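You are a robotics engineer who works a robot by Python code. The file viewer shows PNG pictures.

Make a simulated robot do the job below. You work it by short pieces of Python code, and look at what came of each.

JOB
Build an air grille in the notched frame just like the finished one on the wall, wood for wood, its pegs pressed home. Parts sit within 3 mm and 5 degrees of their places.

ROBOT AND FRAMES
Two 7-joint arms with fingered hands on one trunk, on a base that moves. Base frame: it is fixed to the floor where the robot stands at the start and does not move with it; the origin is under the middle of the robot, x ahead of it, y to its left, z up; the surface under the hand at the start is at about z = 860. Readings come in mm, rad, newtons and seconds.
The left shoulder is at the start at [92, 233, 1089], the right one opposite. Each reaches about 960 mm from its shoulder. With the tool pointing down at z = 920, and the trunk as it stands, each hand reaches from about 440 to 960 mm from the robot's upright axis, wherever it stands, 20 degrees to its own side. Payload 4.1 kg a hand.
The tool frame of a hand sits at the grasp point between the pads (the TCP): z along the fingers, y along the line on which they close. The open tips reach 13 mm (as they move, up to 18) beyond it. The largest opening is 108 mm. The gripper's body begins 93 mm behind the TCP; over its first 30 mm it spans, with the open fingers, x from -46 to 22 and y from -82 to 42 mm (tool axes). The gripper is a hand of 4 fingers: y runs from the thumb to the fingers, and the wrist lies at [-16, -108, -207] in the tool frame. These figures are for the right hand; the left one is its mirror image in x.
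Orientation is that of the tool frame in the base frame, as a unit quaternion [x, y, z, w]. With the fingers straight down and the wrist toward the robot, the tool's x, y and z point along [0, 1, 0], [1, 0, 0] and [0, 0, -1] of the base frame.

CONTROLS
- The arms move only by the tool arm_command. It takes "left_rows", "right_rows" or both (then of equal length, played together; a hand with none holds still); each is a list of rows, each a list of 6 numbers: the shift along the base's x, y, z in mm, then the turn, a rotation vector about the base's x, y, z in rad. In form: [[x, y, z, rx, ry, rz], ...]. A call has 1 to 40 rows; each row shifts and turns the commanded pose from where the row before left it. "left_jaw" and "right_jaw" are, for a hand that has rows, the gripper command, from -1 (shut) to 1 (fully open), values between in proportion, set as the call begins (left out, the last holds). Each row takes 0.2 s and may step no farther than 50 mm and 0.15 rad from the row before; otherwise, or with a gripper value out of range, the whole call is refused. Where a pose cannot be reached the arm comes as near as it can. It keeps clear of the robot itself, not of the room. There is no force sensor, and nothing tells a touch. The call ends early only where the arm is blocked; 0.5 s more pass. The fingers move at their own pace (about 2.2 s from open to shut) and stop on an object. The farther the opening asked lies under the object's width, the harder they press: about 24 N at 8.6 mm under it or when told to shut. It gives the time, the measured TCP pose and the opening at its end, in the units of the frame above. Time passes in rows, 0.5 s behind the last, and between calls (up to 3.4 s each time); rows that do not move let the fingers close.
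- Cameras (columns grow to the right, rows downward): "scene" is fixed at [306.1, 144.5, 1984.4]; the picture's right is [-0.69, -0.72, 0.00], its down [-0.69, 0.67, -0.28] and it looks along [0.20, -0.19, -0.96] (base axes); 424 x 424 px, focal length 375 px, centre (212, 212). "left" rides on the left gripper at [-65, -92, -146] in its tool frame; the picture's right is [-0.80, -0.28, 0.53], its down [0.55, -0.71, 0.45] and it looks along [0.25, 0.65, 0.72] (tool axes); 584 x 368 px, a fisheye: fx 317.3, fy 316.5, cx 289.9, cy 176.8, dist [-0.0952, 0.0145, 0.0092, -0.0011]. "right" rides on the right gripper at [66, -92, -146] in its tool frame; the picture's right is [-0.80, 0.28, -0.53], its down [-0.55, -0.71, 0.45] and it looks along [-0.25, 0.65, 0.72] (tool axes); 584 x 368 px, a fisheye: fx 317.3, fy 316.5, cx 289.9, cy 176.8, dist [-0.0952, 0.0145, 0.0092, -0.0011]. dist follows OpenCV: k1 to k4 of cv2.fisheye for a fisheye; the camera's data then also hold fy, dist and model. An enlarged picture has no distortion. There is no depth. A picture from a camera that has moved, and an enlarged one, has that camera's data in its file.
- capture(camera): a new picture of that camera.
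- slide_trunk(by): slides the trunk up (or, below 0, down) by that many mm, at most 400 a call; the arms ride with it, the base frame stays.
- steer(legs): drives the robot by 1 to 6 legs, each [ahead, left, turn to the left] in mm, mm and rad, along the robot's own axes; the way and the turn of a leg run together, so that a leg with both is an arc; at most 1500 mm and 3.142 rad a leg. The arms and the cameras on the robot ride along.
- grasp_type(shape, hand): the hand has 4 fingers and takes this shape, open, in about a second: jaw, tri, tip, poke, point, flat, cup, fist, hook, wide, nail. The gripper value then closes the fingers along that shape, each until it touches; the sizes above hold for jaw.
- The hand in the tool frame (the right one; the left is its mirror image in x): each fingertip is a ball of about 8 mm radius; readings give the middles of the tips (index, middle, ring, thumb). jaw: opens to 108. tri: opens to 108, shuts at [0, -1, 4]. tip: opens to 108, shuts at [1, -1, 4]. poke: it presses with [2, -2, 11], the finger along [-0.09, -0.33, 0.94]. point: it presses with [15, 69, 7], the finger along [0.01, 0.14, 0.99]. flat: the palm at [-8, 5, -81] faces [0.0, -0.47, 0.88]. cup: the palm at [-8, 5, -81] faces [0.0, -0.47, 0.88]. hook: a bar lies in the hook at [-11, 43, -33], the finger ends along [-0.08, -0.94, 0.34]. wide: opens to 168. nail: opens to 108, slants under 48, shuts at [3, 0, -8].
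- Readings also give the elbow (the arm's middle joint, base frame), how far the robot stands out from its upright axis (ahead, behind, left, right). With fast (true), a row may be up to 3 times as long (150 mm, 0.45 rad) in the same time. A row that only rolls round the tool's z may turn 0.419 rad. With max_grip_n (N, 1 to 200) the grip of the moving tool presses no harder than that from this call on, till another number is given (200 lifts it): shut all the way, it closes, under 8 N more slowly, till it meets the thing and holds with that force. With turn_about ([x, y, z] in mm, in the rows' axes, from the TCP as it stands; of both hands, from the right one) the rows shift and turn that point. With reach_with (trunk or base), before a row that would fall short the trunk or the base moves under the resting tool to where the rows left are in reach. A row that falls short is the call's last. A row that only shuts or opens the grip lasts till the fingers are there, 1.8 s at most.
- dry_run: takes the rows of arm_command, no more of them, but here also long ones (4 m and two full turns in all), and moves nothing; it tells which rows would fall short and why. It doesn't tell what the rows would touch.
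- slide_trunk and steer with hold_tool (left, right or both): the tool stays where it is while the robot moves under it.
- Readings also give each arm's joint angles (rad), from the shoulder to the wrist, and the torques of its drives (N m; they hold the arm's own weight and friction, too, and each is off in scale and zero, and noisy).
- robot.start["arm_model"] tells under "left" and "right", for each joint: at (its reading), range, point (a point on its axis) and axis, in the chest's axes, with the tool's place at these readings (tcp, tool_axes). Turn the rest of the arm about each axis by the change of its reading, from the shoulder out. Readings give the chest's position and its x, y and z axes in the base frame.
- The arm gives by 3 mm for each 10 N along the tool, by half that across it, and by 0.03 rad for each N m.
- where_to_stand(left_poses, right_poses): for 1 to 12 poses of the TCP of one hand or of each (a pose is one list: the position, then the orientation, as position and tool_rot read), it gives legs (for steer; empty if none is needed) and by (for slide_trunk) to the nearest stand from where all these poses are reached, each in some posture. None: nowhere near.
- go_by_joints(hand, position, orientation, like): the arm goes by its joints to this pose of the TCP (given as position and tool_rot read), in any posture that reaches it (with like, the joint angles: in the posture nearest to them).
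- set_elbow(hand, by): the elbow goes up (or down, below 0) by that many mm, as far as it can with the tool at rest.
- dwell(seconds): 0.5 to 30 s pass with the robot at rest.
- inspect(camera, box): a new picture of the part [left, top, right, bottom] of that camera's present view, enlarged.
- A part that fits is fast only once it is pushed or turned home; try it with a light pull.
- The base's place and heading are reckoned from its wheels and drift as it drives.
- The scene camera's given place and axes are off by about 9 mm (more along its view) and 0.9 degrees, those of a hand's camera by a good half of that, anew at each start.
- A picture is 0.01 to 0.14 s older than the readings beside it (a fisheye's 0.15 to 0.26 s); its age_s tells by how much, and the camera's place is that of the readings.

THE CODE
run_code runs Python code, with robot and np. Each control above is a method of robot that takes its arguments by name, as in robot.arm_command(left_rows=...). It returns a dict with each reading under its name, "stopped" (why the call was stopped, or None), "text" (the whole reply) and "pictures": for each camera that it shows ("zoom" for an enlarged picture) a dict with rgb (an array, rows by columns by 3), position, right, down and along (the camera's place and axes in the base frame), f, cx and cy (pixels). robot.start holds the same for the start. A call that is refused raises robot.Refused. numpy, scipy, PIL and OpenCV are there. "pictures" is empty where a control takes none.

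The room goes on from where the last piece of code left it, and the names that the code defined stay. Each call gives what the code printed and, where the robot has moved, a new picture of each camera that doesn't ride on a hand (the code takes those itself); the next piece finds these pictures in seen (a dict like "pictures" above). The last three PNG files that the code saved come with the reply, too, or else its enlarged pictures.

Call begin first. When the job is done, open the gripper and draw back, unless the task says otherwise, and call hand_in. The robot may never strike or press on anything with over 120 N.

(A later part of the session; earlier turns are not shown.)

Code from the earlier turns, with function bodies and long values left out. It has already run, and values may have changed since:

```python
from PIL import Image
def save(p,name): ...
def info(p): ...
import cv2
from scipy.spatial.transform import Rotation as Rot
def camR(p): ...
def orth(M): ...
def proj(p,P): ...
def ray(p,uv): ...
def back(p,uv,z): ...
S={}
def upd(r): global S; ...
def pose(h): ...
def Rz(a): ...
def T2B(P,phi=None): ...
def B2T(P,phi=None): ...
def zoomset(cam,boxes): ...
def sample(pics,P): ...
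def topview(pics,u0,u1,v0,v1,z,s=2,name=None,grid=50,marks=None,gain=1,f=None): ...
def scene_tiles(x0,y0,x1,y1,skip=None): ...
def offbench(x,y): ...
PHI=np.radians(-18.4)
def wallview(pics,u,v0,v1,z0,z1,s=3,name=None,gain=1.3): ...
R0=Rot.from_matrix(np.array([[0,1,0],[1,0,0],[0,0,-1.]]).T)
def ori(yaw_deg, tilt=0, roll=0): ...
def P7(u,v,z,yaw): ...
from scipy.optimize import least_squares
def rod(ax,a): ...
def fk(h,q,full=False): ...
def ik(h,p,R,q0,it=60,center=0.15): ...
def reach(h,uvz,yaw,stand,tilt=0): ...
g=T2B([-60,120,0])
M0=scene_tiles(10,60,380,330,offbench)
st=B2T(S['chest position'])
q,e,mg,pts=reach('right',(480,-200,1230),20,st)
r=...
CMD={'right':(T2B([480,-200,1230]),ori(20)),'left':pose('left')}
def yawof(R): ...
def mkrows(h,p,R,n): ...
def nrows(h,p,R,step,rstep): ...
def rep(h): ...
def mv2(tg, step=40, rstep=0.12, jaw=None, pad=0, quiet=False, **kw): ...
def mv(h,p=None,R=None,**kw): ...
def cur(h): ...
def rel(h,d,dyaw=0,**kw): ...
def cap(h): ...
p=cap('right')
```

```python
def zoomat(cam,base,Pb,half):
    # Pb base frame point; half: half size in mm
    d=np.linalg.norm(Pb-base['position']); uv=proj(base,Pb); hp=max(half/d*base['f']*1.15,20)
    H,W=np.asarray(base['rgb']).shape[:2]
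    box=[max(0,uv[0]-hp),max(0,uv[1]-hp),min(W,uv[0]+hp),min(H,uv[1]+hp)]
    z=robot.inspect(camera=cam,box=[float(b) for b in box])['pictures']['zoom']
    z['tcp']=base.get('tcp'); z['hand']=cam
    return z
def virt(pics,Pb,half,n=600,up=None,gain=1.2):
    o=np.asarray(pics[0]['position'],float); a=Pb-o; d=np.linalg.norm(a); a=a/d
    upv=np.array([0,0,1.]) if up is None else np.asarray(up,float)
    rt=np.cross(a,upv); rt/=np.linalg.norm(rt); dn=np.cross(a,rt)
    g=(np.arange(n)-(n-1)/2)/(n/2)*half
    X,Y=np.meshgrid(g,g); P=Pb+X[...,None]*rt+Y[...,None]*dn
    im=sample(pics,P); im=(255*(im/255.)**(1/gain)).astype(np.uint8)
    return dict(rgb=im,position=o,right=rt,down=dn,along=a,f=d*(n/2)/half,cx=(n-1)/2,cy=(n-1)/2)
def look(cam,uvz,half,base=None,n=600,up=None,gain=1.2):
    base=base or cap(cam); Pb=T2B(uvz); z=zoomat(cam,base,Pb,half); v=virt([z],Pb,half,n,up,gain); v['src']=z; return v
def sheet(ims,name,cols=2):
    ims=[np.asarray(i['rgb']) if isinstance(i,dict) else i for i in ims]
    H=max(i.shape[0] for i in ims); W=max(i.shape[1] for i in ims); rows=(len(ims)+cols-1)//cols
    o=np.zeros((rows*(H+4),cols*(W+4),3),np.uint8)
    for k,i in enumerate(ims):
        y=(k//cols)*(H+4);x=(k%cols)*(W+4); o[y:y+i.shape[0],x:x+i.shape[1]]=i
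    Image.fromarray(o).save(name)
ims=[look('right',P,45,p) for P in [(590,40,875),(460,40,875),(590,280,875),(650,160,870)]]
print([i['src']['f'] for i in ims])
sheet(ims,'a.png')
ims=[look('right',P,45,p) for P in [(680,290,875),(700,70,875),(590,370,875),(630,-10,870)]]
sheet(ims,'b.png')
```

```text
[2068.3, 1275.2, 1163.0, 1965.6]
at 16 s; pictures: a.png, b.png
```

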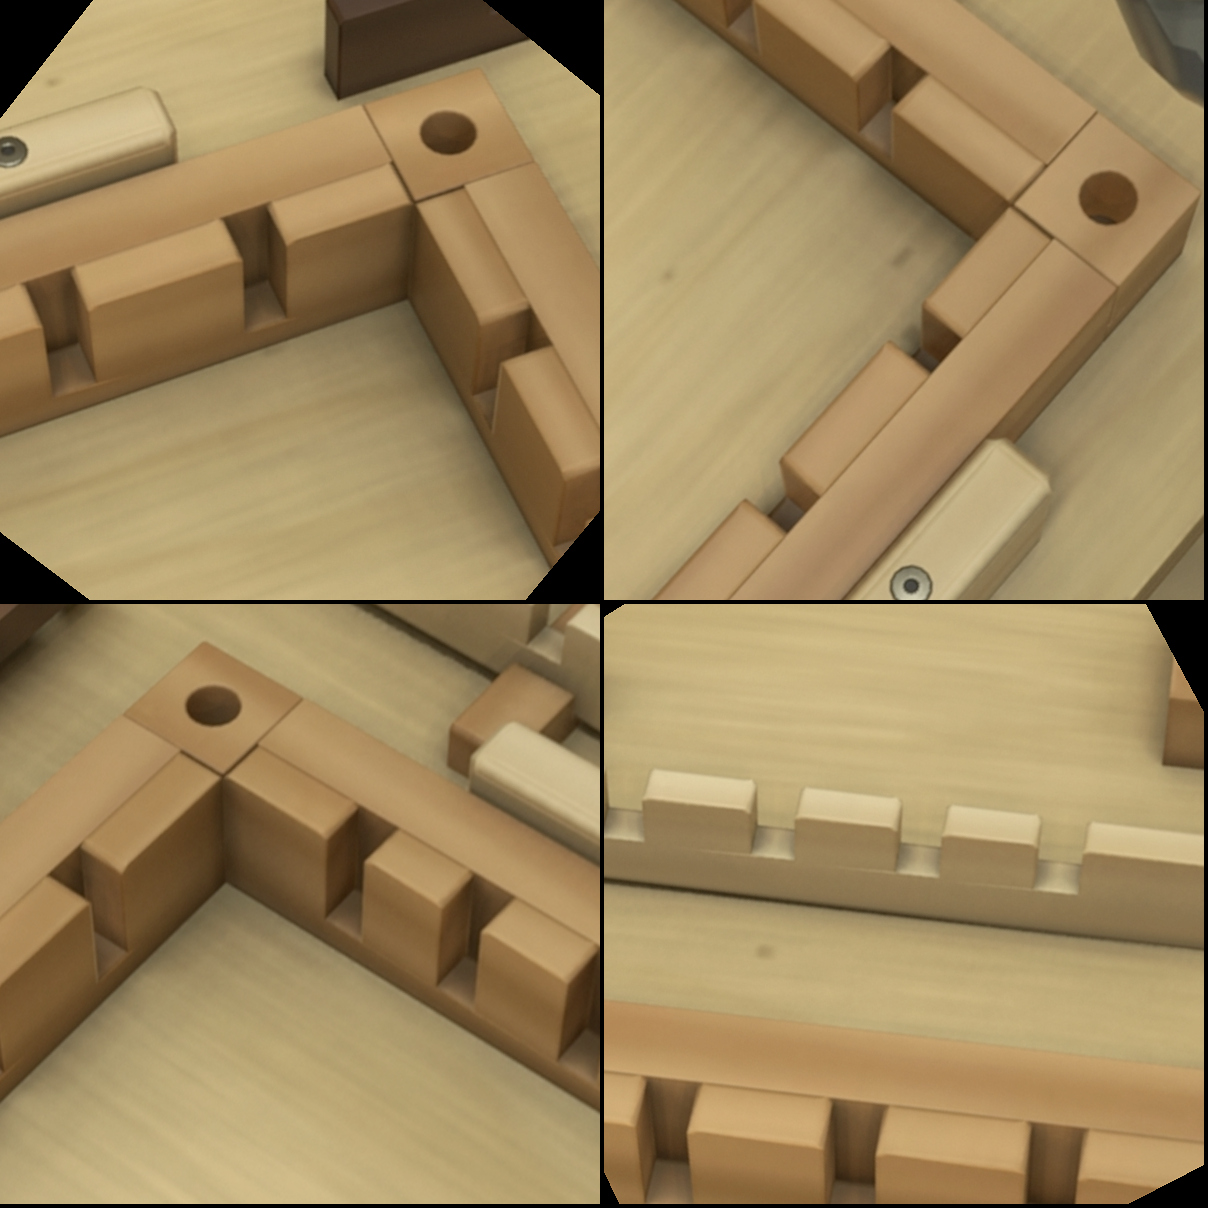

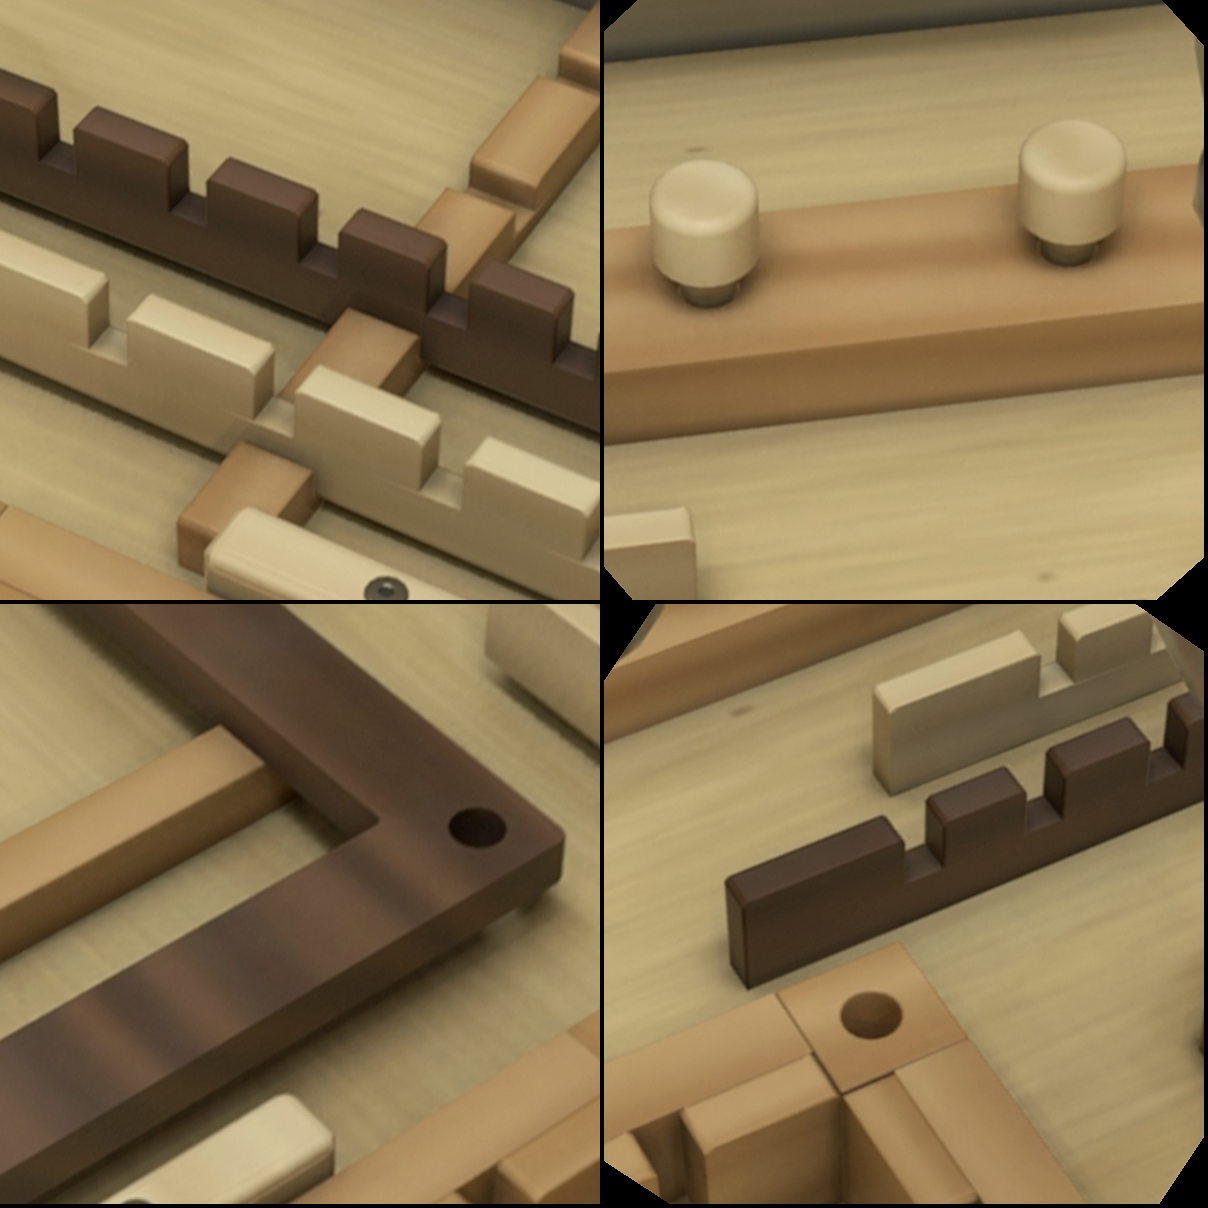

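```python
from scipy import ndimage as ndi
def patch(pics,c,half,s=8,f=None):
    g=(np.arange(int(2*half*s))-(int(2*half*s)-1)/2)/s
    X,Y=np.meshgrid(g,g); P=np.stack([c[0]-Y,c[1]-X,np.full_like(X,c[2])],-1)
    return sample(pics,(f or T2B)(P))
def findhole(pics,c,rad=4.3,search=10,s=8,sign=1):
    half=search+rad+3; a=patch(pics,c,half,s); n=a.shape[0]
    g=np.log(ndi.gaussian_filter(a.astype(float).mean(2),1.2)+8); gy,gx=np.gradient(g)
    valid=ndi.binary_erosion(a.sum(2)>0,iterations=6); gx*=valid; gy*=valid
    mag=np.hypot(gx,gy); sc=np.minimum(mag,0.05)/np.maximum(mag,1e-9); gx2=gx*sc; gy2=gy*sc
    k=int(rad*s*1.3); Y,X=np.mgrid[-k:k+1,-k:k+1]; Rr=np.hypot(X,Y)+1e-9; ring=np.exp(-((Rr-rad*s)/2.5)**2)
    resp=sign*(cv2.filter2D(gx2,-1,ring*X/Rr)+cv2.filter2D(gy2,-1,ring*Y/Rr))/ring.sum()
    m=int((rad+3)*s); sub=resp[m:-m,m:-m]; iy,ix=np.unravel_index(sub.argmax(),sub.shape); cy,cx=iy+m,ix+m; score=sub.max()
    th=np.linspace(0,2*np.pi,72,endpoint=False); r0=rad*s
    for it in range(2):
        rr=r0+np.arange(-6,6.01,0.25)
        v=ndi.map_coordinates(np.exp(g),[cy+np.sin(th)[:,None]*rr,cx+np.cos(th)[:,None]*rr],order=1)
        d=sign*np.gradient(v,axis=1); d=np.maximum(d-0.5*d.max(1,keepdims=True),0); re=(d*rr).sum(1)/np.maximum(d.sum(1),1e-9)
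        A=np.c_[np.ones(72),np.cos(th),np.sin(th),np.cos(2*th),np.sin(2*th)]; w=np.ones(72)
        for j in range(5):
            x=np.linalg.lstsq(A*w[:,None],re*w,rcond=None)[0]; res=re-A@x; w=1/np.sqrt(1+(res/0.7)**2)
        cx+=x[1]; cy+=x[2]; r0=x[0]
    P=np.array([c[0]-(cy-(n-1)/2)/s,c[1]-(cx-(n-1)/2)/s,c[2]])
    b=a.copy()
    try: cv2.circle(b,(int(cx*16),int(cy*16)),int(r0*16),(0,255,0),1,cv2.LINE_AA,4)
    except Exception: pass
    return P,score,r0/s,np.median(np.abs(res))/s,b
H0={'F_fl':(606,296,884),'F_fr':(607,-3,884),'F_nl':(447,296,884),'F_nr':(447,-3,884),'C_fl':(616,642,880),'C_fr':(616,348,880),'C_nl':(458,642,880),'C_nr':(458,348,880)}
ims=[];SC={}
for k,c in H0.items():
    P,sc,r,e,b=findhole(M0,c); SC[k]=P; print(k,P,'%.4f %.2f %.3f'%(sc,r,e)); ims.append(b)
for k,c in H0.items():
    if k in('C_fl','C_nl'): continue
    z=zoomat('right',p,T2B(c),25); P,sc,r,e,b=findhole([z],c,search=14); print(k,P,'%.4f %.2f %.3f'%(sc,r,e)); ims.append(b)
sheet(ims,'a.png',4)
```

```text
F_fl [603.818 295.092 884.   ] 0.0489 4.25 0.025
F_fr [603.613  -3.861 884.   ] 0.0491 4.27 0.027
F_nl [445.493 295.593 884.   ] 0.0488 4.35 0.028
F_nr [444.927  -3.067 884.   ] 0.0494 4.30 0.021
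C_fl [614.796 643.34  880.   ] 0.0244 4.05 0.071
C_fr [614.831 346.534 880.   ] 0.0249 3.96 0.072
C_nl [457.05  643.762 880.   ] 0.0255 4.01 0.078
C_nr [456.129 346.733 880.   ] 0.0292 4.39 0.044
F_fl [607.154 310.024 884.   ] 0.0477 4.31 0.010
F_fr [604.068   9.636 884.   ] 0.0482 4.28 0.015
F_nl [461.463 297.021 884.   ] 0.0142 4.19 0.200
F_nr [445.291  10.563 884.   ] 0.0474 4.36 0.014
C_fr [617.889 361.471 880.   ] 0.0459 4.44 0.017
C_nr [463.637 348.427 880.   ] 0.0173 4.39 0.132
at 16 s; pictures: a.png
```

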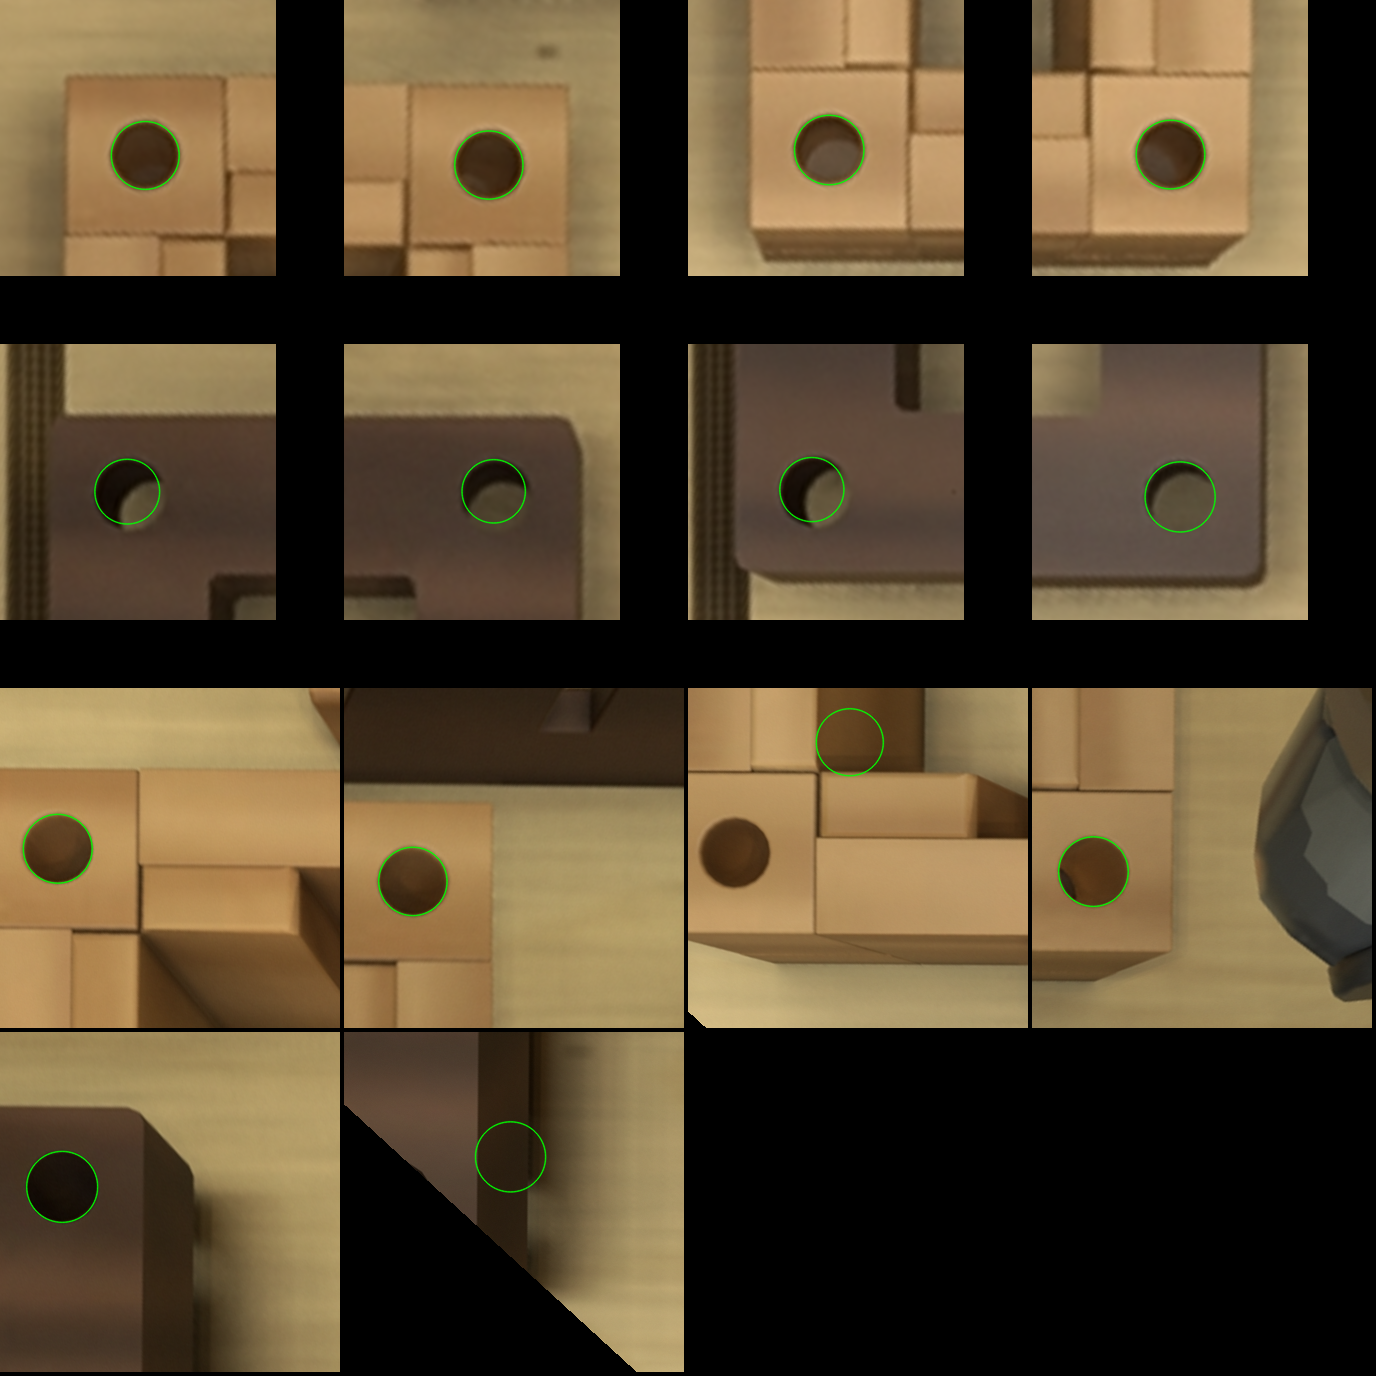

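```python
PTS={'F_fl':np.array([606,309,884.]),'F_fr':np.array([604.5,9.6,884.]),'F_nl':np.array([447,309.5,884.]),'F_nr':np.array([445.3,10.5,884.])}
VIEWS=[]
COR={'left':np.zeros(6),'right':np.zeros(6),'scene':np.zeros(6)}
def corr(p,x=None,cam=None):
    x=COR[cam or p['hand']] if x is None else x
    M=orth(camR(p)); q=dict(p); q['position']=np.asarray(p['position'])+x[:3]@M
    M2=Rot.from_rotvec(x[3:]).as_matrix().T@M
    q['right'],q['down'],q['along']=M2; q['raw']=dict(position=np.asarray(p['position']),M=M); return q
def visible(base,Pb,mg=12):
    uv=proj(base,Pb); H,W=np.asarray(base['rgb']).shape[:2]
    return mg<uv[0]<W-mg and mg<uv[1]<H-mg and (Pb-base['position'])@base['along']>0.5*np.linalg.norm(Pb-base['position'])
def observe(h,keys=None,search=10,store=True,minsc=0.04,base=None):
    base=corr(base or cap(h)); ims=[]; obs={}
    for k in keys or [k for k in PTS if k[0]=='F']:
        c=PTS[k]
        if not visible(base,T2B(c)): continue
        z=corr(zoomat(h,base,T2B(c),search+10)); P,sc,r,e,b=findhole([z],c,search=search)
        ok=sc>minsc and e<0.06 and abs(r-4.3)<0.3
        if ok:
            d=T2B(P)-z['position']; obs[k]=orth(camR(z))@d/np.linalg.norm(d); ims.append(b)
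        print('  ',k,np.round(P-c,2),'%.3f %.2f %.3f'%(sc,r,e),ok)
    V=dict(h=h,raw=base['raw'],obs=obs,tcp=pose(h) if h!='scene' else None,cmd=CMD.get(h),q=S.get(h+'_joint angles'))
    if store: VIEWS.append(V)
    return V,base
_=observe('right',search=8)
for P,y in [((480,60,960),0),((560,60,1000),20),((520,60,1000),60),((540,60,980),90),((560,160,1050),90),((600,-100,1000),90),((500,130,1100),30)]:
    mv('right',P,y); V,b=observe('right',search=9)
save(b,'a.png')
```

```text
F_fl [1.17 1.11 0.  ] 0.048 4.30 0.011 True
   F_fr [-0.45  0.04  0.  ] 0.048 4.27 0.013 True
   F_nl [0.63 1.84 0.  ] 0.048 4.36 0.013 True
   F_nr [-0.01  0.06  0.  ] 0.047 4.36 0.013 True
right cmd [480.  60. 960.] meas [478.6  59.5 961.5] rot [0.16 0.03 0.17] dRot [0.16 0.03 0.17] gap 107.8
   F_fl [1.7  2.01 0.  ] 0.048 4.29 0.014 True
   F_fr [-0.56  0.8   0.  ] 0.021 4.15 0.082 False
   F_nr [7.   8.84 0.  ] 0.021 4.24 0.163 False
right cmd [ 560.   60. 1000.] meas [559.1  58.4 999.7] rot [-0.09  0.07 20.18] dRot [-0.1   0.05  0.18] gap 107.8
   F_fl [2.59 1.68 0.  ] 0.048 4.33 0.011 True
   F_fr [ 0.24 -0.96  0.  ] 0.048 4.32 0.014 True
right cmd [ 520.   60. 1000.] meas [ 519.8   59.7 1000. ] rot [ 0.07  0.1  59.88] dRot [ 0.01  0.11 -0.12] gap 107.8
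   F_fl [1.7  0.55 0.  ] 0.049 4.25 0.013 True
   F_fr [ 2.64 -4.87  0.  ] 0.010 4.29 0.139 False
   F_nl [1.34 2.21 0.  ] 0.049 4.32 0.013 True
   F_nr [ 1.32 -0.93  0.  ] 0.047 4.40 0.012 True
right cmd [540.  60. 980.] meas [539.6  61.6 979.4] rot [ 0.28 -0.05 90.1 ] dRot [0.21 0.15 0.1 ] gap 107.8
   F_fl [-8.9  -6.55  0.  ] 0.008 4.36 0.227 False
   F_fr [-3.29 -0.02  0.  ] 0.019 3.96 0.254 False
   F_nl [-0.86 -1.51  0.  ] 0.049 4.24 0.011 True
   F_nr [ 0.53 -1.44  0.  ] 0.048 4.39 0.014 True
right cmd [ 560.  160. 1050.] meas [ 562.   158.1 1048.5] rot [ 0.28 -0.05 89.87] dRot [ 0.21  0.15 -0.13] gap 107.8
   F_fl [ 1.32 -2.55  0.  ] 0.048 4.27 0.012 True
   F_nl [ 1.4 -1.   0. ] 0.049 4.32 0.012 True
   F_nr [ 0.18 -2.22  0.  ] 0.048 4.36 0.019 True
right cmd [ 600. -100. 1000.] meas [601.9 -99.7 998.7] rot [ 0.07  0.1  89.98] dRot [-0.02  0.11 -0.02] gap 107.8
   F_fl [ 0.4  -3.39  0.  ] 0.048 4.11 0.024 True
   F_fr [-0.05 -0.35  0.  ] 0.049 4.29 0.012 True
   F_nl [ 1.17 -0.89  0.  ] 0.049 4.16 0.015 True
   F_nr [-0.29  0.78  0.  ] 0.049 4.34 0.009 True
right cmd [ 500.  130. 1100.] meas [ 502.9  132.6 1101.2] rot [-0.05  0.32 30.01] dRot [-0.13  0.3   0.01] gap 107.8
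   F_fl [-0.61 -3.33  0.  ] 0.048 4.29 0.011 True
   F_fr [ 9.15 -8.66  0.  ] 0.005 4.06 0.218 False
   F_nl [-0.47 -2.41  0.  ] 0.048 4.37 0.011 True
at 28 s; pictures: scene, a.png
```

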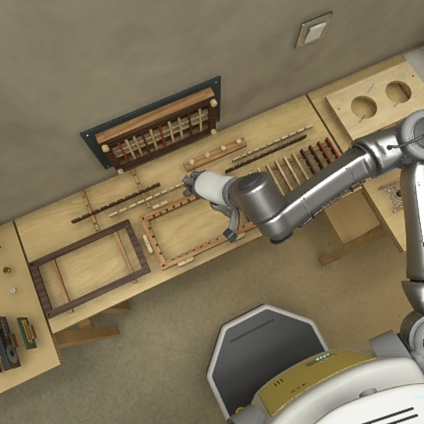

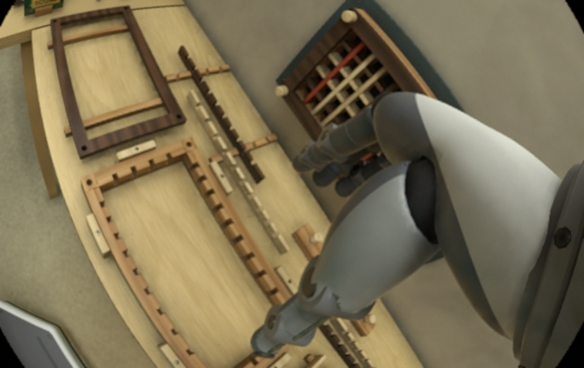

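```python
def obs_q(h,**k):
    import io,contextlib
    with contextlib.redirect_stdout(io.StringIO()): V,b=observe(h,**k)
    print('   seen',list(V['obs'])); return V,b
for P,y in [((500,-30,1120),0),((500,-30,1000),0),((540,-30,980),-25),((620,-30,960),60),((640,60,960),90),((500,-40,950),30)]:
    mv('right',P,y); V,b=obs_q('right',search=9)
mv('right',(500,-220,1080),30)
mv('left',(480,400,1200),0)
for P,y in [((480,300,1080),0),((500,350,1000),0),((540,350,980),25),((540,260,1000),-40),((620,350,980),-60),((640,260,960),-90),((600,420,1020),-90),((560,240,1000),-90),((500,360,950),-30),((500,350,1120),0)]:
    mv('left',P,y); V,b=obs_q('left',search=10)
save(b,'a.png')
```

```text
right cmd [ 500.  -30. 1120.] meas [ 498.4  -29.4 1119.8] rot [0.16 0.03 0.1 ] dRot [0.16 0.03 0.1 ] gap 107.8
   seen ['F_fl', 'F_fr', 'F_nr']
right cmd [ 500.  -30. 1000.] meas [ 500.4  -28.6 1001.5] rot [0.04 0.25 0.26] dRot [0.04 0.25 0.26] gap 107.8
   seen ['F_fl', 'F_fr', 'F_nr']
right cmd [540. -30. 980.] meas [542.2 -28.9 981.4] rot [  0.     0.   -24.93] dRot [0.   0.   0.07] gap 107.8
   seen ['F_fr']
right cmd [620. -30. 960.] meas [620.  -30.2 961.4] rot [ 0.07  0.1  59.88] dRot [ 0.01  0.11 -0.12] gap 107.8
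   seen ['F_fr', 'F_nr']
right cmd [640.  60. 960.] meas [639.1  60.  961. ] rot [ 0.05  0.28 89.98] dRot [-0.15  0.21 -0.02] gap 107.8
   seen ['F_fl', 'F_fr', 'F_nl', 'F_nr']
right cmd [500. -40. 950.] meas [500.2 -37.6 950.8] rot [-0.14 -0.19 30.01] dRot [-0.08 -0.21  0.01] gap 107.8
   seen ['F_nr']
right cmd [ 500. -220. 1080.] meas [ 499.4 -219.7 1081.4] rot [ 0.12 -0.23 30.26] dRot [ 0.17 -0.19  0.26] gap 107.8
left cmd [ 480.  400. 1200.] meas [ 481.2  398.6 1200.8] rot [ 0.12 -0.23  0.01] dRot [ 0.12 -0.23  0.01] gap 107.6
left cmd [ 480.  300. 1080.] meas [ 479.   302.8 1080.9] rot [ 0.05 -0.32  0.01] dRot [ 0.05 -0.32  0.01] gap 107.5
   seen ['F_fr']
left cmd [ 500.  350. 1000.] meas [501.1 352.2 999.6] rot [0.16 0.03 0.1 ] dRot [0.16 0.03 0.1 ] gap 107.5
   seen ['F_fl', 'F_fr', 'F_nl']
left cmd [540. 350. 980.] meas [540.2 353.9 982.4] rot [ 0.14  0.19 25.21] dRot [0.09 0.21 0.21] gap 107.5
   seen ['F_fl']
left cmd [ 540.  260. 1000.] meas [ 541.6  260.5 1000.4] rot [  0.22  -0.3  -39.8 ] dRot [ 0.1  -0.35  0.2 ] gap 107.5
   seen ['F_fr', 'F_nr']
left cmd [620. 350. 980.] meas [621.7 351.4 981.8] rot [ -0.14  -0.19 -60.35] dRot [-0.21 -0.09 -0.35] gap 107.5
   seen ['F_fl', 'F_fr', 'F_nl']
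left cmd [640. 260. 960.] meas [639.6 258.7 960.8] rot [  0.25   0.13 -90.24] dRot [ 0.24 -0.08 -0.24] gap 107.5
   seen ['F_fl', 'F_fr', 'F_nl', 'F_nr']
left cmd [ 600.  420. 1020.] meas [ 600.8  421.1 1018.7] rot [  0.1   -0.07 -90.13] dRot [ 0.02 -0.11 -0.13] gap 107.5
   seen ['F_fr', 'F_nl', 'F_nr']
left cmd [ 560.  240. 1000.] meas [ 560.6  239.9 1002.5] rot [  0.1   -0.07 -90.13] dRot [ 0.02 -0.11 -0.13] gap 107.5
   seen ['F_nl', 'F_nr']
left cmd [500. 360. 950.] meas [500.3 363.4 945.8] rot [ -0.14  -0.19 -29.76] dRot [-0.18 -0.14  0.24] gap 107.5
   seen ['F_nl']
left cmd [ 500.  350. 1120.] meas [ 501.2  352.3 1119.7] rot [-0.16 -0.03  0.26] dRot [-0.16 -0.03  0.26] gap 107.5
   seen ['F_fl', 'F_nl']
at 60 s; pictures: scene, a.png
```

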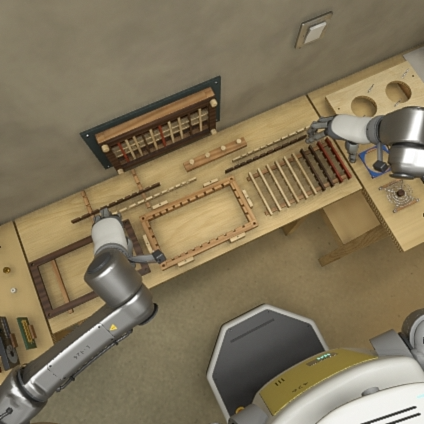

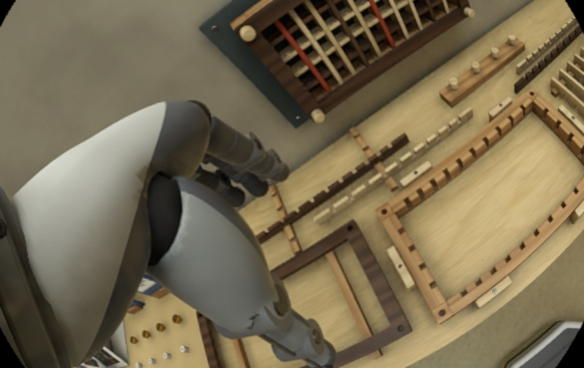

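```python
# nominal mounts (camera in tool frame), averaged from the readings
NOM={}
for h in('left','right'):
    ts=[];Ms=[]
    for V in VIEWS:
        if V['h']!=h: continue
        p_,R_=V['tcp']; ts.append(R_.inv().apply(V['raw']['position']-p_)); Ms.append(V['raw']['M']@R_.as_matrix())
    NOM[h]=(np.mean(ts,0),orth(np.mean(Ms,0))); print(h,NOM[h][0],np.std(ts,0))
def rawfrom(h,p_,R_): return dict(position=p_+R_.apply(NOM[h][0]),M=NOM[h][1]@R_.as_matrix().T)
def tcpfrom(h,raw):
    R_=Rot.from_matrix(raw['M'].T@NOM[h][1]); return raw['position']-R_.apply(NOM[h][0]),R_
def framepts(x):
    out={}
    for k,(a,b) in dict(F_fl=(1,1),F_fr=(1,-1),F_nl=(-1,1),F_nr=(-1,-1)).items():
        out[k]=x[:3]+Rz(x[3])@np.array([a*x[4],b*x[5],0])
    return out
def resid(x,mode):
    F=framepts(x); out=[]
    for V in VIEWS:
        h=V['h']; c=x[6:12] if h=='left' else x[12:18]
        raw=V['raw'] if mode=='meas' else rawfrom(h,*V['cmd'])
        o=raw['position']+c[:3]@raw['M']; M=Rot.from_rotvec(c[3:]).as_matrix().T@raw['M']
        for k,d in V['obs'].items():
            e=M@(T2B(F[k])-o); out.append(e-d*(e@d))
    return np.array(out).ravel()
x0=np.r_[526,160,884,0,79.5,149.5,np.zeros(12)]
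for mode in('meas','cmd'):
    s=least_squares(resid,x0,args=(mode,)); r=s.fun.reshape(-1,3)
    cov=np.linalg.inv(s.jac.T@s.jac)*(s.fun@s.fun)/(len(r)*2-18)
    print(mode,'rms',np.sqrt((r**2).sum(1).mean()),s.x[:6],'\n',s.x[6:12],s.x[12:],'\n sd',np.sqrt(np.diag(cov)))
    globals()['X_'+mode]=s.x
```

```text
left [ -65.167  -92.968 -145.939] [0.948 0.784 0.816]
right [  65.618  -91.189 -145.523] [0.861 1.02  0.529]
meas rms 1.8097774025989821 [526.849 158.834 994.279  -0.006  79.693 149.621] 
 [-62.565 -52.837 -74.207   0.006   0.008  -0.001] [ 58.493 -48.566 -77.761   0.003   0.001  -0.001] 
 sd [ 0.363  0.326 61.312  0.002  0.237  0.352 32.621 27.308 43.871  0.004  0.004  0.003 32.798 27.368 44.026  0.003  0.003  0.003]
code17:31: RuntimeWarning: invalid value encountered in sqrt
  print(mode,'rms',np.sqrt((r**2).sum(1).mean()),s.x[:6],'\n',s.x[6:12],s.x[12:],'\n sd',np.sqrt(np.diag(cov)))
cmd rms 1.8741101451715652 [ 526.801  156.979 4719.287   -0.011   79.462  149.14 ] 
 [-2045.747 -1721.723 -2746.528     0.011     0.007     0.004] [ 2042.282 -1715.633 -2754.447    -0.003     0.004     0.   ] 
 sd [0.369 0.307   nan 0.002 0.244 0.362   nan   nan   nan 0.004 0.004 0.004   nan   nan   nan 0.003 0.003 0.003]
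at 60 s; pictures: none, as the robot has not moved
```

```python
for P,R in [((560,330,1000),ori(0,-25)),((470,330,1000),ori(0,15)),((520,300,1000),ori(0,0,25)),((520,420,1000),ori(0,0,-15)),((600,280,990),ori(-90,-25)),((600,260,990),ori(-90,15))]:
    mv('left',P,R); V,b=obs_q('left',search=12)
mv('left',(480,560,1100),ori(-20))
for P,R in [((560,-20,1000),ori(0,-25)),((470,-10,1000),ori(0,15)),((520,20,1000),ori(0,0,-25)),((520,-100,1000),ori(0,0,15)),((600,40,990),ori(90,-25)),((600,60,990),ori(90,15))]:
    mv('right',P,R); V,b=obs_q('right',search=12)
mv('right',(500,-200,1080),30)
save(b,'a.png')
```

```text
left cmd [ 560.  330. 1000.] meas [ 559.4  333.1 1000.6] rot [  0.29 -25.27   0.14] dRot [ 0.25 -0.27  0.2 ] gap 107.5
   seen ['F_fl']
left cmd [ 470.  330. 1000.] meas [470.7 331.2 999. ] rot [ 0.36 15.03  0.11] dRot [0.37 0.03 0.06] gap 107.5
   seen []
left cmd [ 520.  300. 1000.] meas [ 519.5  301.7 1000. ] rot [25.33 -0.04  0.05] dRot [ 0.33 -0.04  0.04] gap 107.5
   seen ['F_fl', 'F_nl']
left cmd [ 520.  420. 1000.] meas [ 519.3  421.6 1000. ] rot [-15.06  -0.05   0.01] dRot [-0.06 -0.05  0.02] gap 107.5
   seen ['F_fl', 'F_fr', 'F_nl']
left cmd [600. 280. 990.] meas [600.9 283.  989.9] rot [-19.73 -19.91 -88.52] dRot [-0.26 -0.13 -0.09] gap 107.5
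   seen ['F_fl', 'F_nl', 'F_nr']
left cmd [600. 260. 990.] meas [600.7 260.1 989.4] rot [ 11.73  12.13 -89.25] dRot [0.21 0.23 0.21] gap 107.5
   seen ['F_fl', 'F_nl']
left cmd [ 480.  560. 1100.] meas [ 481.8  562.5 1099.5] rot [ -0.2   -0.28 -20.06] dRot [-0.25 -0.24 -0.06] gap 107.5
right cmd [ 560.  -20. 1000.] meas [ 557.9  -21.2 1001.5] rot [ -0.09 -25.    -0.02] dRot [-0.08  0.   -0.04] gap 107.8
   seen ['F_fr']
right cmd [ 470.  -10. 1000.] meas [ 468.7   -8.3 1001.2] rot [-0.21 15.03  0.01] dRot [-0.21  0.03  0.04] gap 107.8
   seen ['F_fr', 'F_nr']
right cmd [ 520.   20. 1000.] meas [ 520.6   19.4 1003.4] rot [-25.43   0.1   -0.21] dRot [-0.43  0.06 -0.22] gap 107.8
   seen ['F_fr', 'F_nr']
right cmd [ 520. -100. 1000.] meas [ 520.2 -100.7  999.8] rot [14.96  0.12  0.27] dRot [-0.04  0.08  0.28] gap 107.8
   seen ['F_fl', 'F_fr', 'F_nr']
right cmd [600.  40. 990.] meas [599.   40.4 991.6] rot [ 19.49 -19.43  88.59] dRot [-0.2   0.01  0.13] gap 107.8
   seen ['F_fl', 'F_fr', 'F_nl', 'F_nr']
right cmd [600.  60. 990.] meas [600.1  60.2 990.5] rot [-11.52  11.93  89.39] dRot [ 0.06  0.25 -0.08] gap 107.8
   seen ['F_fl', 'F_fr', 'F_nr']
right cmd [ 500. -200. 1080.] meas [ 500.8 -196.2 1082. ] rot [ 0.16  0.03 29.85] dRot [ 0.15  0.07 -0.15] gap 107.8
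at 89 s; pictures: scene, a.png
```

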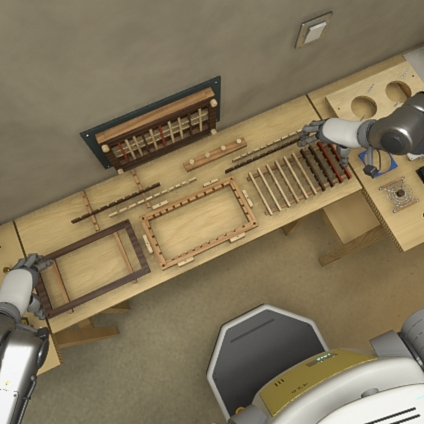

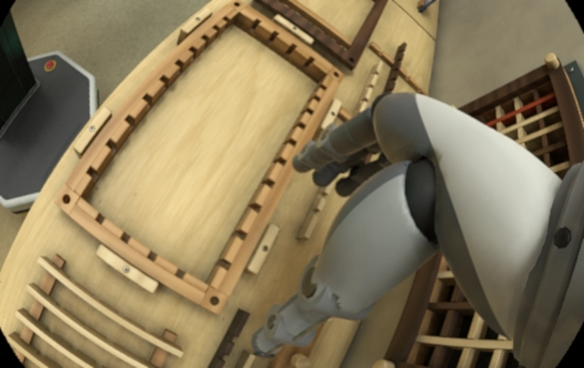

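```python
VV=[V for V in VIEWS if len(V['obs'])>0]
def resid2(x,mode,sp=1.2,sr=0.003):
    F=framepts(x); out=[]; pri=[x[6:9]/4,x[9:12]/.008,x[12:15]/4,x[15:18]/.008]
    for i,V in enumerate(VV):
        h=V['h']; c=x[6:12] if h=='left' else x[12:18]; e6=x[18+6*i:24+6*i]
        raw=V['raw'] if mode=='meas' else rawfrom(h,*V['cmd'])
        o=raw['position']+c[:3]@raw['M']+e6[:3]; M=Rot.from_rotvec(c[3:]+e6[3:]).as_matrix().T@raw['M']
        pri+=[e6[:3]/sp,e6[3:]/sr]
        for k,d in V['obs'].items():
            e=M@(T2B(F[k])-o); out.append((e-d*(e@d))/0.06)
    return np.r_[np.array(out).ravel(),np.concatenate(pri)]
for mode in('meas','cmd'):
    s=least_squares(resid2,np.r_[x0,np.zeros(6*len(VV))],args=(mode,),x_scale='jac',max_nfev=15)
    cov=np.linalg.inv(s.jac.T@s.jac); no=3*sum(len(V['obs']) for V in VV)
    E=s.x[18:].reshape(-1,6)
    print(mode,'cost',s.cost,'obs rms',np.sqrt((s.fun[:no]**2).mean()*3)*.06,s.x[:6],s.x[3],'\n',s.x[6:12],s.x[12:18],'\n sd',np.sqrt(np.diag(cov))[:18],'\n E',E.std(0)[:3],E.std(0)[3:]*1000)
    globals()['X_'+mode]=s.x
```

```text
meas cost 185.68616727362283 obs rms 0.022639484567302297 [526.536 158.917 886.096  -0.006  79.719 150.335] -0.006376648696550682 
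 [-4.448 -3.776  4.936  0.012  0.008  0.007] [ 0.62  -0.767 -1.728  0.001  0.004 -0.003] 
 sd [0.357 0.342 1.086 0.002 0.171 0.319 0.82  0.727 0.932 0.001 0.001 0.002 0.758 0.67  0.937 0.001 0.001 0.001] 
 E [0.96  1.509 1.421] [2.432 3.796 6.107]
cmd cost 171.23933594812806 obs rms 0.022011796812659627 [526.658 157.223 887.546  -0.008  79.356 149.654] -0.007772063997985049 
 [-5.184 -4.462  6.02   0.014  0.007  0.008] [ 2.115 -0.463 -1.896  0.001  0.003 -0.001] 
 sd [0.357 0.342 1.09  0.002 0.171 0.319 0.819 0.728 0.935 0.002 0.001 0.002 0.759 0.67  0.938 0.001 0.001 0.001] 
 E [1.041 1.539 1.377] [2.826 3.466 5.387]
at 89 s; pictures: none, as the robot has not moved
```

```python
for i,V in enumerate(VV):
    print(V['h'][0],np.round(B2T(V['cmd'][0])),np.round(yawof(V['cmd'][1])),len(V['obs']),np.round(B2T(X_meas[18+6*i:21+6*i]),1),np.round(X_meas[21+6*i:24+6*i]*1000,1),'|',np.round(B2T(X_cmd[18+6*i:21+6*i]),1),np.round(X_cmd[21+6*i:24+6*i]*1000,1))
```

```text
r [ 480.   60. 1050.] [ 0.  0. -0.] 4 [0.1 0.1 0.3] [-1.1  0.3 -0.3] | [-0.2 -0.7 -0.1] [-0.  -1.3 -2.4]
r [480.  60. 960.] [ 0.  0. -0.] 1 [ 0.2 -0.6 -0.3] [-1.   1.1 -0.1] | [-0.5  0.  -0.5] [-0.9 -0.7 -1.2]
r [ 560.   60. 1000.] [ 0.  0. 20.] 2 [-0.1  0.1 -0.8] [-0.3 -0.9 -3.1] | [-0.1 -0.4 -1.1] [-1.5 -0.3 -3.5]
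r [ 520.   60. 1000.] [ 0.  0. 60.] 3 [-1.9 -0.  -1. ] [-1.7  1.8 -0.1] | [-1.4 -0.  -1. ] [-1.5  2.1 -0.6]
r [540.  60. 980.] [ 0.  0. 90.] 2 [-0.6 -0.5  0.6] [-3.2  2.1  5.3] | [-0.8 -0.2  0.7] [-2.1  1.8  4.7]
r [ 560.  160. 1050.] [ 0.  0. 90.] 3 [-0.8  0.5  0.4] [ 1.  -1.4 -1.5] | [ 0.3 -0.3 -0.8] [ 1.  -0.2  1.2]
r [ 600. -100. 1000.] [ 0.  0. 90.] 4 [-0. -3. -1.] [ 3.   2.2 -0.6] | [ 0.5 -2.8 -1.6] [3.4 3.5 1.5]
r [ 500.  130. 1100.] [ 0.  0. 30.] 2 [0.3 1.7 0.1] [ 2.2 -1.8  3. ] | [ 1.2  2.8 -0.5] [ 1.6 -1.8  6.1]
r [ 500.  -30. 1120.] [ 0.  0. -0.] 3 [-0.6  0.  -0. ] [ 0.6 -2.5 -3.1] | [-0.8 -0.3 -0.3] [ 0.4 -5.4 -1.2]
r [ 500.  -30. 1000.] [ 0.  0. -0.] 3 [-0.  -0.1  0.6] [ 0.8  0.7 -0.8] | [ 0.7 -0.1  0.8] [ 2.7  2.3 -5. ]
r [540. -30. 980.] [  0.   0. -25.] 1 [-0.1  0.1 -0.1] [-0.2 -0.3 -0. ] | [1.3 0.8 0.5] [ 2.5 -1.   0.9]
r [620. -30. 960.] [ 0.  0. 60.] 2 [-0.  -0.4 -0.9] [-2.5  0.1  1.9] | [ 0.3 -0.2 -0.8] [-1.8  0.6  1.4]
r [640.  60. 960.] [ 0.  0. 90.] 4 [ 1.4  0.8 -0.7] [ 1.4 -1.3 -1. ] | [-0.6  0.5  0.4] [-1.4 -3.1  0.8]
r [500. -40. 950.] [ 0.  0. 30.] 1 [ 0.5 -0.1  0.1] [ 0.2  0.7 -0.1] | [-0.1  0.8  0.1] [ 0.8 -0.6  0.6]
l [ 480.  300. 1080.] [ 0.  0. -0.] 1 [1.4 0.2 0.8] [ 2.2 -2.8 -3.1] | [0.8 0.4 0.2] [ 0.5 -2.2 -1.3]
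l [ 500.  350. 1000.] [ 0.  0. -0.] 3 [-1.   1.4  1.8] [ 1.4  2.9 -2.3] | [ 0.4  0.4 -0.5] [-0.1  0.4  0. ]
l [540. 350. 980.] [ 0.  0. 25.] 1 [1.1 0.3 0.6] [ 1.8 -0.9 -0.6] | [1.2 0.9 0.8] [ 2.  -2.  -0.6]
l [ 540.  260. 1000.] [  0.   0. -40.] 2 [-0.9 -0.2  1.6] [ 1.3  1.7 -2.5] | [0.3 0.3 1.8] [ 1.  -1.5 -2.9]
l [620. 350. 980.] [  0.   0. -60.] 3 [ 0.4  3.2 -0.8] [ 2.3  0.6 -4.6] | [0.6 3.4 1.4] [ 6.7  2.9 -2.3]
l [640. 260. 960.] [  0.   0. -90.] 4 [-2.3  3.6 -0.8] [ -7.3  -6.6 -17.1] | [-2.4  2.2  0.5] [ -7.2  -1.  -14.7]
l [ 600.  420. 1020.] [  0.   0. -90.] 3 [ 1.3 -4.1 -1.1] [-1.7 -1.9 -1.5] | [ 0.2 -4.7 -1.2] [-1.9 -1.2  0.2]
l [ 560.  240. 1000.] [  0.   0. -90.] 2 [-0.9 -0.3  0.1] [-1.7 -0.4 -3.4] | [-0.6 -0.5  0.8] [ 0.  -1.5 -3.4]
l [500. 360. 950.] [  0.   0. -30.] 1 [ 0.  -0.3  0.1] [ 0.3  0.1 -0.2] | [-0.9  0.7 -0.4] [-1.3  0.8  0.5]
l [ 500.  350. 1120.] [ 0.  0. -0.] 2 [-0.1  2.5 -6.3] [ 5.4 15.2 26.7] | [ 0.9  1.2 -6.3] [ 6.1 14.2 21.2]
l [ 560.  330. 1000.] [ -0. -25.  -0.] 1 [0.1 0.6 0.2] [-0.2 -1.1  0.4] | [0.1 2.7 0.6] [-1.4 -4.3  1.9]
l [ 520.  300. 1000.] [25. -0. -0.] 2 [ 0.  -1.4 -0.7] [ 0.7  1.5 -1.7] | [-0.5 -1.3 -0.1] [-0.5  0.4 -2.5]
l [ 520.  420. 1000.] [-15.   0.  -0.] 3 [-1.1 -2.8  1.3] [-4.3 -9.5 11.1] | [-1.2 -3.1  0.5] [-5.8 -6.3  8.5]
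l [600. 280. 990.] [-20. -20. -88.] 3 [ 0.2 -0.7  1.3] [0.2 5.2 0.2] | [-0.5  1.8  0.5] [4.1 4.3 0.3]
l [600. 260. 990.] [ 12.  12. -89.] 2 [ 1.  -1.7  2.1] [ 1.4 -2.8 -0.4] | [ 0.  -1.1  0.8] [-0.2 -2.  -3.8]
r [ 560.  -20. 1000.] [ -0. -25.  -0.] 1 [-0.  0. -0.] [-0.  -0.1  0. ] | [-0.4 -1.7 -0.1] [-1.9  2.1 -1.3]
r [ 470.  -10. 1000.] [ 0. 15. -0.] 2 [2.4 0.5 2.7] [4.8 5.8 5.9] | [2.  1.6 2.2] [4.7 3.5 6.6]
r [ 520.   20. 1000.] [-25.   0.  -0.] 2 [-0.2 -0.2 -0.2] [-0.4 -0.5 -0.6] | [-0.5 -1.2  1.1] [-1.5  2.1 -0.9]
r [ 520. -100. 1000.] [15. -0. -0.] 3 [-0.8 -1.6  1. ] [-4.1 -0.2 -3.9] | [ 0.1 -1.9  0.2] [-2.7  0.2 -7.3]
r [600.  40. 990.] [ 20. -20.  88.] 4 [ 1.4  1.5 -0.5] [ 0.4 -3.4  0.8] | [0.8 0.9 1.6] [-1.6 -4.5 -2.8]
r [600.  60. 990.] [-12.  12.  89.] 3 [-0.2  0.7 -0.7] [ 0.2 -2.  -1.8] | [-0.3 -1.1 -0.2] [-0.   1.1  2.4]
at 89 s; pictures: none, as the robot has not moved
```

```python
VV=[V for i,V in enumerate(VV) if i!=23]
for mode in('meas','cmd'):
    s=least_squares(resid2,np.r_[x0,np.zeros(6*len(VV))],args=(mode,),x_scale='jac',max_nfev=25,loss='soft_l1',f_scale=1.5)
    E=s.x[18:].reshape(-1,6)
    print(mode,'cost',s.cost,s.x[:6],s.x[3],'\n',s.x[6:12],s.x[12:18],'\n E',E.std(0)[:3],E.std(0)[3:]*1000)
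    globals()['X_'+mode]=s.x
for i,V in enumerate(VV):
    if V['h']=='left': print(V['h'][0],np.round(B2T(V['cmd'][0])),np.round(yawof(V['cmd'][1])),len(V['obs']),np.round(B2T(X_meas[18+6*i:21+6*i]),1),np.round(X_meas[21+6*i:24+6*i]*1000,1))
```

```text
meas cost 2109.77677805317 [525.954 159.941 884.031  -0.001  79.62  149.628] -0.0008594666044770788 
 [-0.12  -1.599  1.025  0.002 -0.    -0.001] [-0.    -0.064  0.147  0.    -0.    -0.001] 
 E [1.072 1.705 0.861] [3.126 2.334 3.295]
cmd cost 1199.6325760865298 [525.968 159.851 884.083  -0.001  79.652 149.703] -0.0011611414850855037 
 [-0.1   -2.099  1.467  0.005 -0.     0.001] [ 0.034 -0.101  0.37   0.001 -0.    -0.002] 
 E [1.4   1.719 0.992] [3.41  4.648 4.458]
l [ 480.  300. 1080.] [ 0.  0. -0.] 1 [2.2 0.9 0.9] [ 2.3 -5.3 -5.6]
l [ 500.  350. 1000.] [ 0.  0. -0.] 3 [1.6 1.2 0. ] [ 7.2 -0.8  1.7]
l [540. 350. 980.] [ 0.  0. 25.] 1 [2.6 2.4 1.5] [ 4.1 -4.3 -1. ]
l [ 540.  260. 1000.] [  0.   0. -40.] 2 [ 0.5 -1.8  0.3] [ 1.2  0.  -3.8]
l [620. 350. 980.] [  0.   0. -60.] 3 [ 1.2 -2.  -1.3] [-0.1 -1.3  2.9]
l [640. 260. 960.] [  0.   0. -90.] 4 [ 0.1 -0.8 -0.3] [-0.2 -0.4 -2.9]
l [ 600.  420. 1020.] [  0.   0. -90.] 3 [ 1.6 -1.2 -2. ] [9.8 1.1 2. ]
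l [ 560.  240. 1000.] [  0.   0. -90.] 2 [ 0.3 -3.2 -0.7] [5.4 0.4 2.2]
l [500. 360. 950.] [  0.   0. -30.] 1 [ 2.8 -1.2  1. ] [ 3.3 -2.2 -0.5]
l [ 560.  330. 1000.] [ -0. -25.  -0.] 1 [1.5 0.6 1.4] [ 2.5 -9.1  0. ]
l [ 520.  300. 1000.] [25. -0. -0.] 2 [ 1.  -0.6 -0.9] [10.5  0.3 -0.4]
l [ 520.  420. 1000.] [-15.   0.  -0.] 3 [ 1.5  0.2 -1.4] [ 1.2 -5.6 10.8]
l [600. 280. 990.] [-20. -20. -88.] 3 [ 0.6 -3.2  0.9] [7.7 0.7 1.2]
l [600. 260. 990.] [ 12.  12. -89.] 2 [ 1.8 -6.6 -0.3] [ 7.2  0.4 -0.7]
at 89 s; pictures: none, as the robot has not moved
```

```python
def GN(fun,x,it=6,args=(),eps=1e-5):
    x=np.array(x,float)
    for k in range(it):
        r=fun(x,*args); J=np.stack([(fun(x+eps*np.eye(len(x))[i],*args)-r)/eps for i in range(len(x))],1)
        dx=np.linalg.lstsq(J,-r,rcond=None)[0]; x=x+dx
        if np.abs(dx).max()<1e-4: break
    return x,fun(x,*args),J
for mode in('meas','cmd'):
    x,r,J=GN(resid2,np.r_[x0,np.zeros(6*len(VV))],args=(mode,))
    E=x[18:].reshape(-1,6)
    print(mode,'cost',r@r/2,x[:6],x[3],'\n',x[6:12],x[12:18],'\n E',E.std(0)[:3],E.std(0)[3:]*1000)
    globals()['X_'+mode]=x
mv('left',(640,260,960),-90)
V1,b=observe('left',store=False)
r=upd(robot.dwell(seconds=2)); print(rep('left'))
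V2,b=observe('left',store=False)
for k in V1['obs']: print(k,(V1['obs'][k]-V2['obs'][k])*1000)
print(V1['raw'],V2['raw'])
```

```text
meas cost 106.42981037845904 [526.429 159.075 886.034  -0.006  79.586 150.092] -0.0063972363883816625 
 [-4.122 -4.01   4.76   0.012  0.007  0.004] [ 0.256 -0.875 -1.237  0.001  0.004 -0.003] 
 E [0.933 1.47  0.903] [2.218 2.765 3.981]
cmd cost 111.20599120141746 [526.647 157.368 887.514  -0.008  79.213 149.391] -0.007982990734831802 
 [-5.028 -4.644  5.887  0.013  0.005  0.006] [ 1.774 -0.598 -1.36   0.001  0.003 -0.001] 
 E [0.995 1.53  0.854] [2.656 2.555 3.916]
left cmd [640. 260. 960.] meas [642.1 260.3 959.7] rot [ -0.05  -0.28 -89.66] dRot [-0.21 -0.15  0.34] gap 107.5
   F_fl [-0.61 10.22  0.  ] 0.042 4.37 0.016 True
   F_fr [ 3.6  10.33  0.  ] 0.044 4.23 0.015 True
   F_nl [-0.29  8.47  0.  ] 0.048 4.32 0.013 True
   F_nr [ 5.21 11.04  0.  ] 0.014 4.18 0.017 False
left cmd [640. 260. 960.] meas [641.2 260.5 958.9] rot [ -0.21   0.15 -89.79] dRot [-0.04  0.23  0.21] gap 107.5
   F_fl [-1.33  7.57  0.  ] 0.047 4.36 0.018 True
   F_fr [2.26 8.26 0.  ] 0.048 4.22 0.019 True
   F_nl [-1.43  5.94  0.  ] 0.048 4.34 0.014 True
   F_nr [3.61 7.81 0.  ] 0.048 4.20 0.019 True
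F_fl [ 3.154  5.248 -3.871]
F_fr [0.228 1.496 0.469]
F_nl [ 3.012  3.14  -4.258]
{'position': array([ 656.8,  155.3, 1104.4]), 'M': array([[-0.672,  0.515, -0.533],
       [ 0.74 ,  0.501, -0.449],
       [ 0.036, -0.696, -0.717]])} {'position': array([ 656.4,  154.2, 1105. ]), 'M': array([[-0.673,  0.516, -0.529],
       [ 0.739,  0.501, -0.45 ],
       [ 0.033, -0.694, -0.719]])}
at 93 s; pictures: scene, 271_zoom.png, 272_zoom.png, 273_zoom.png
```

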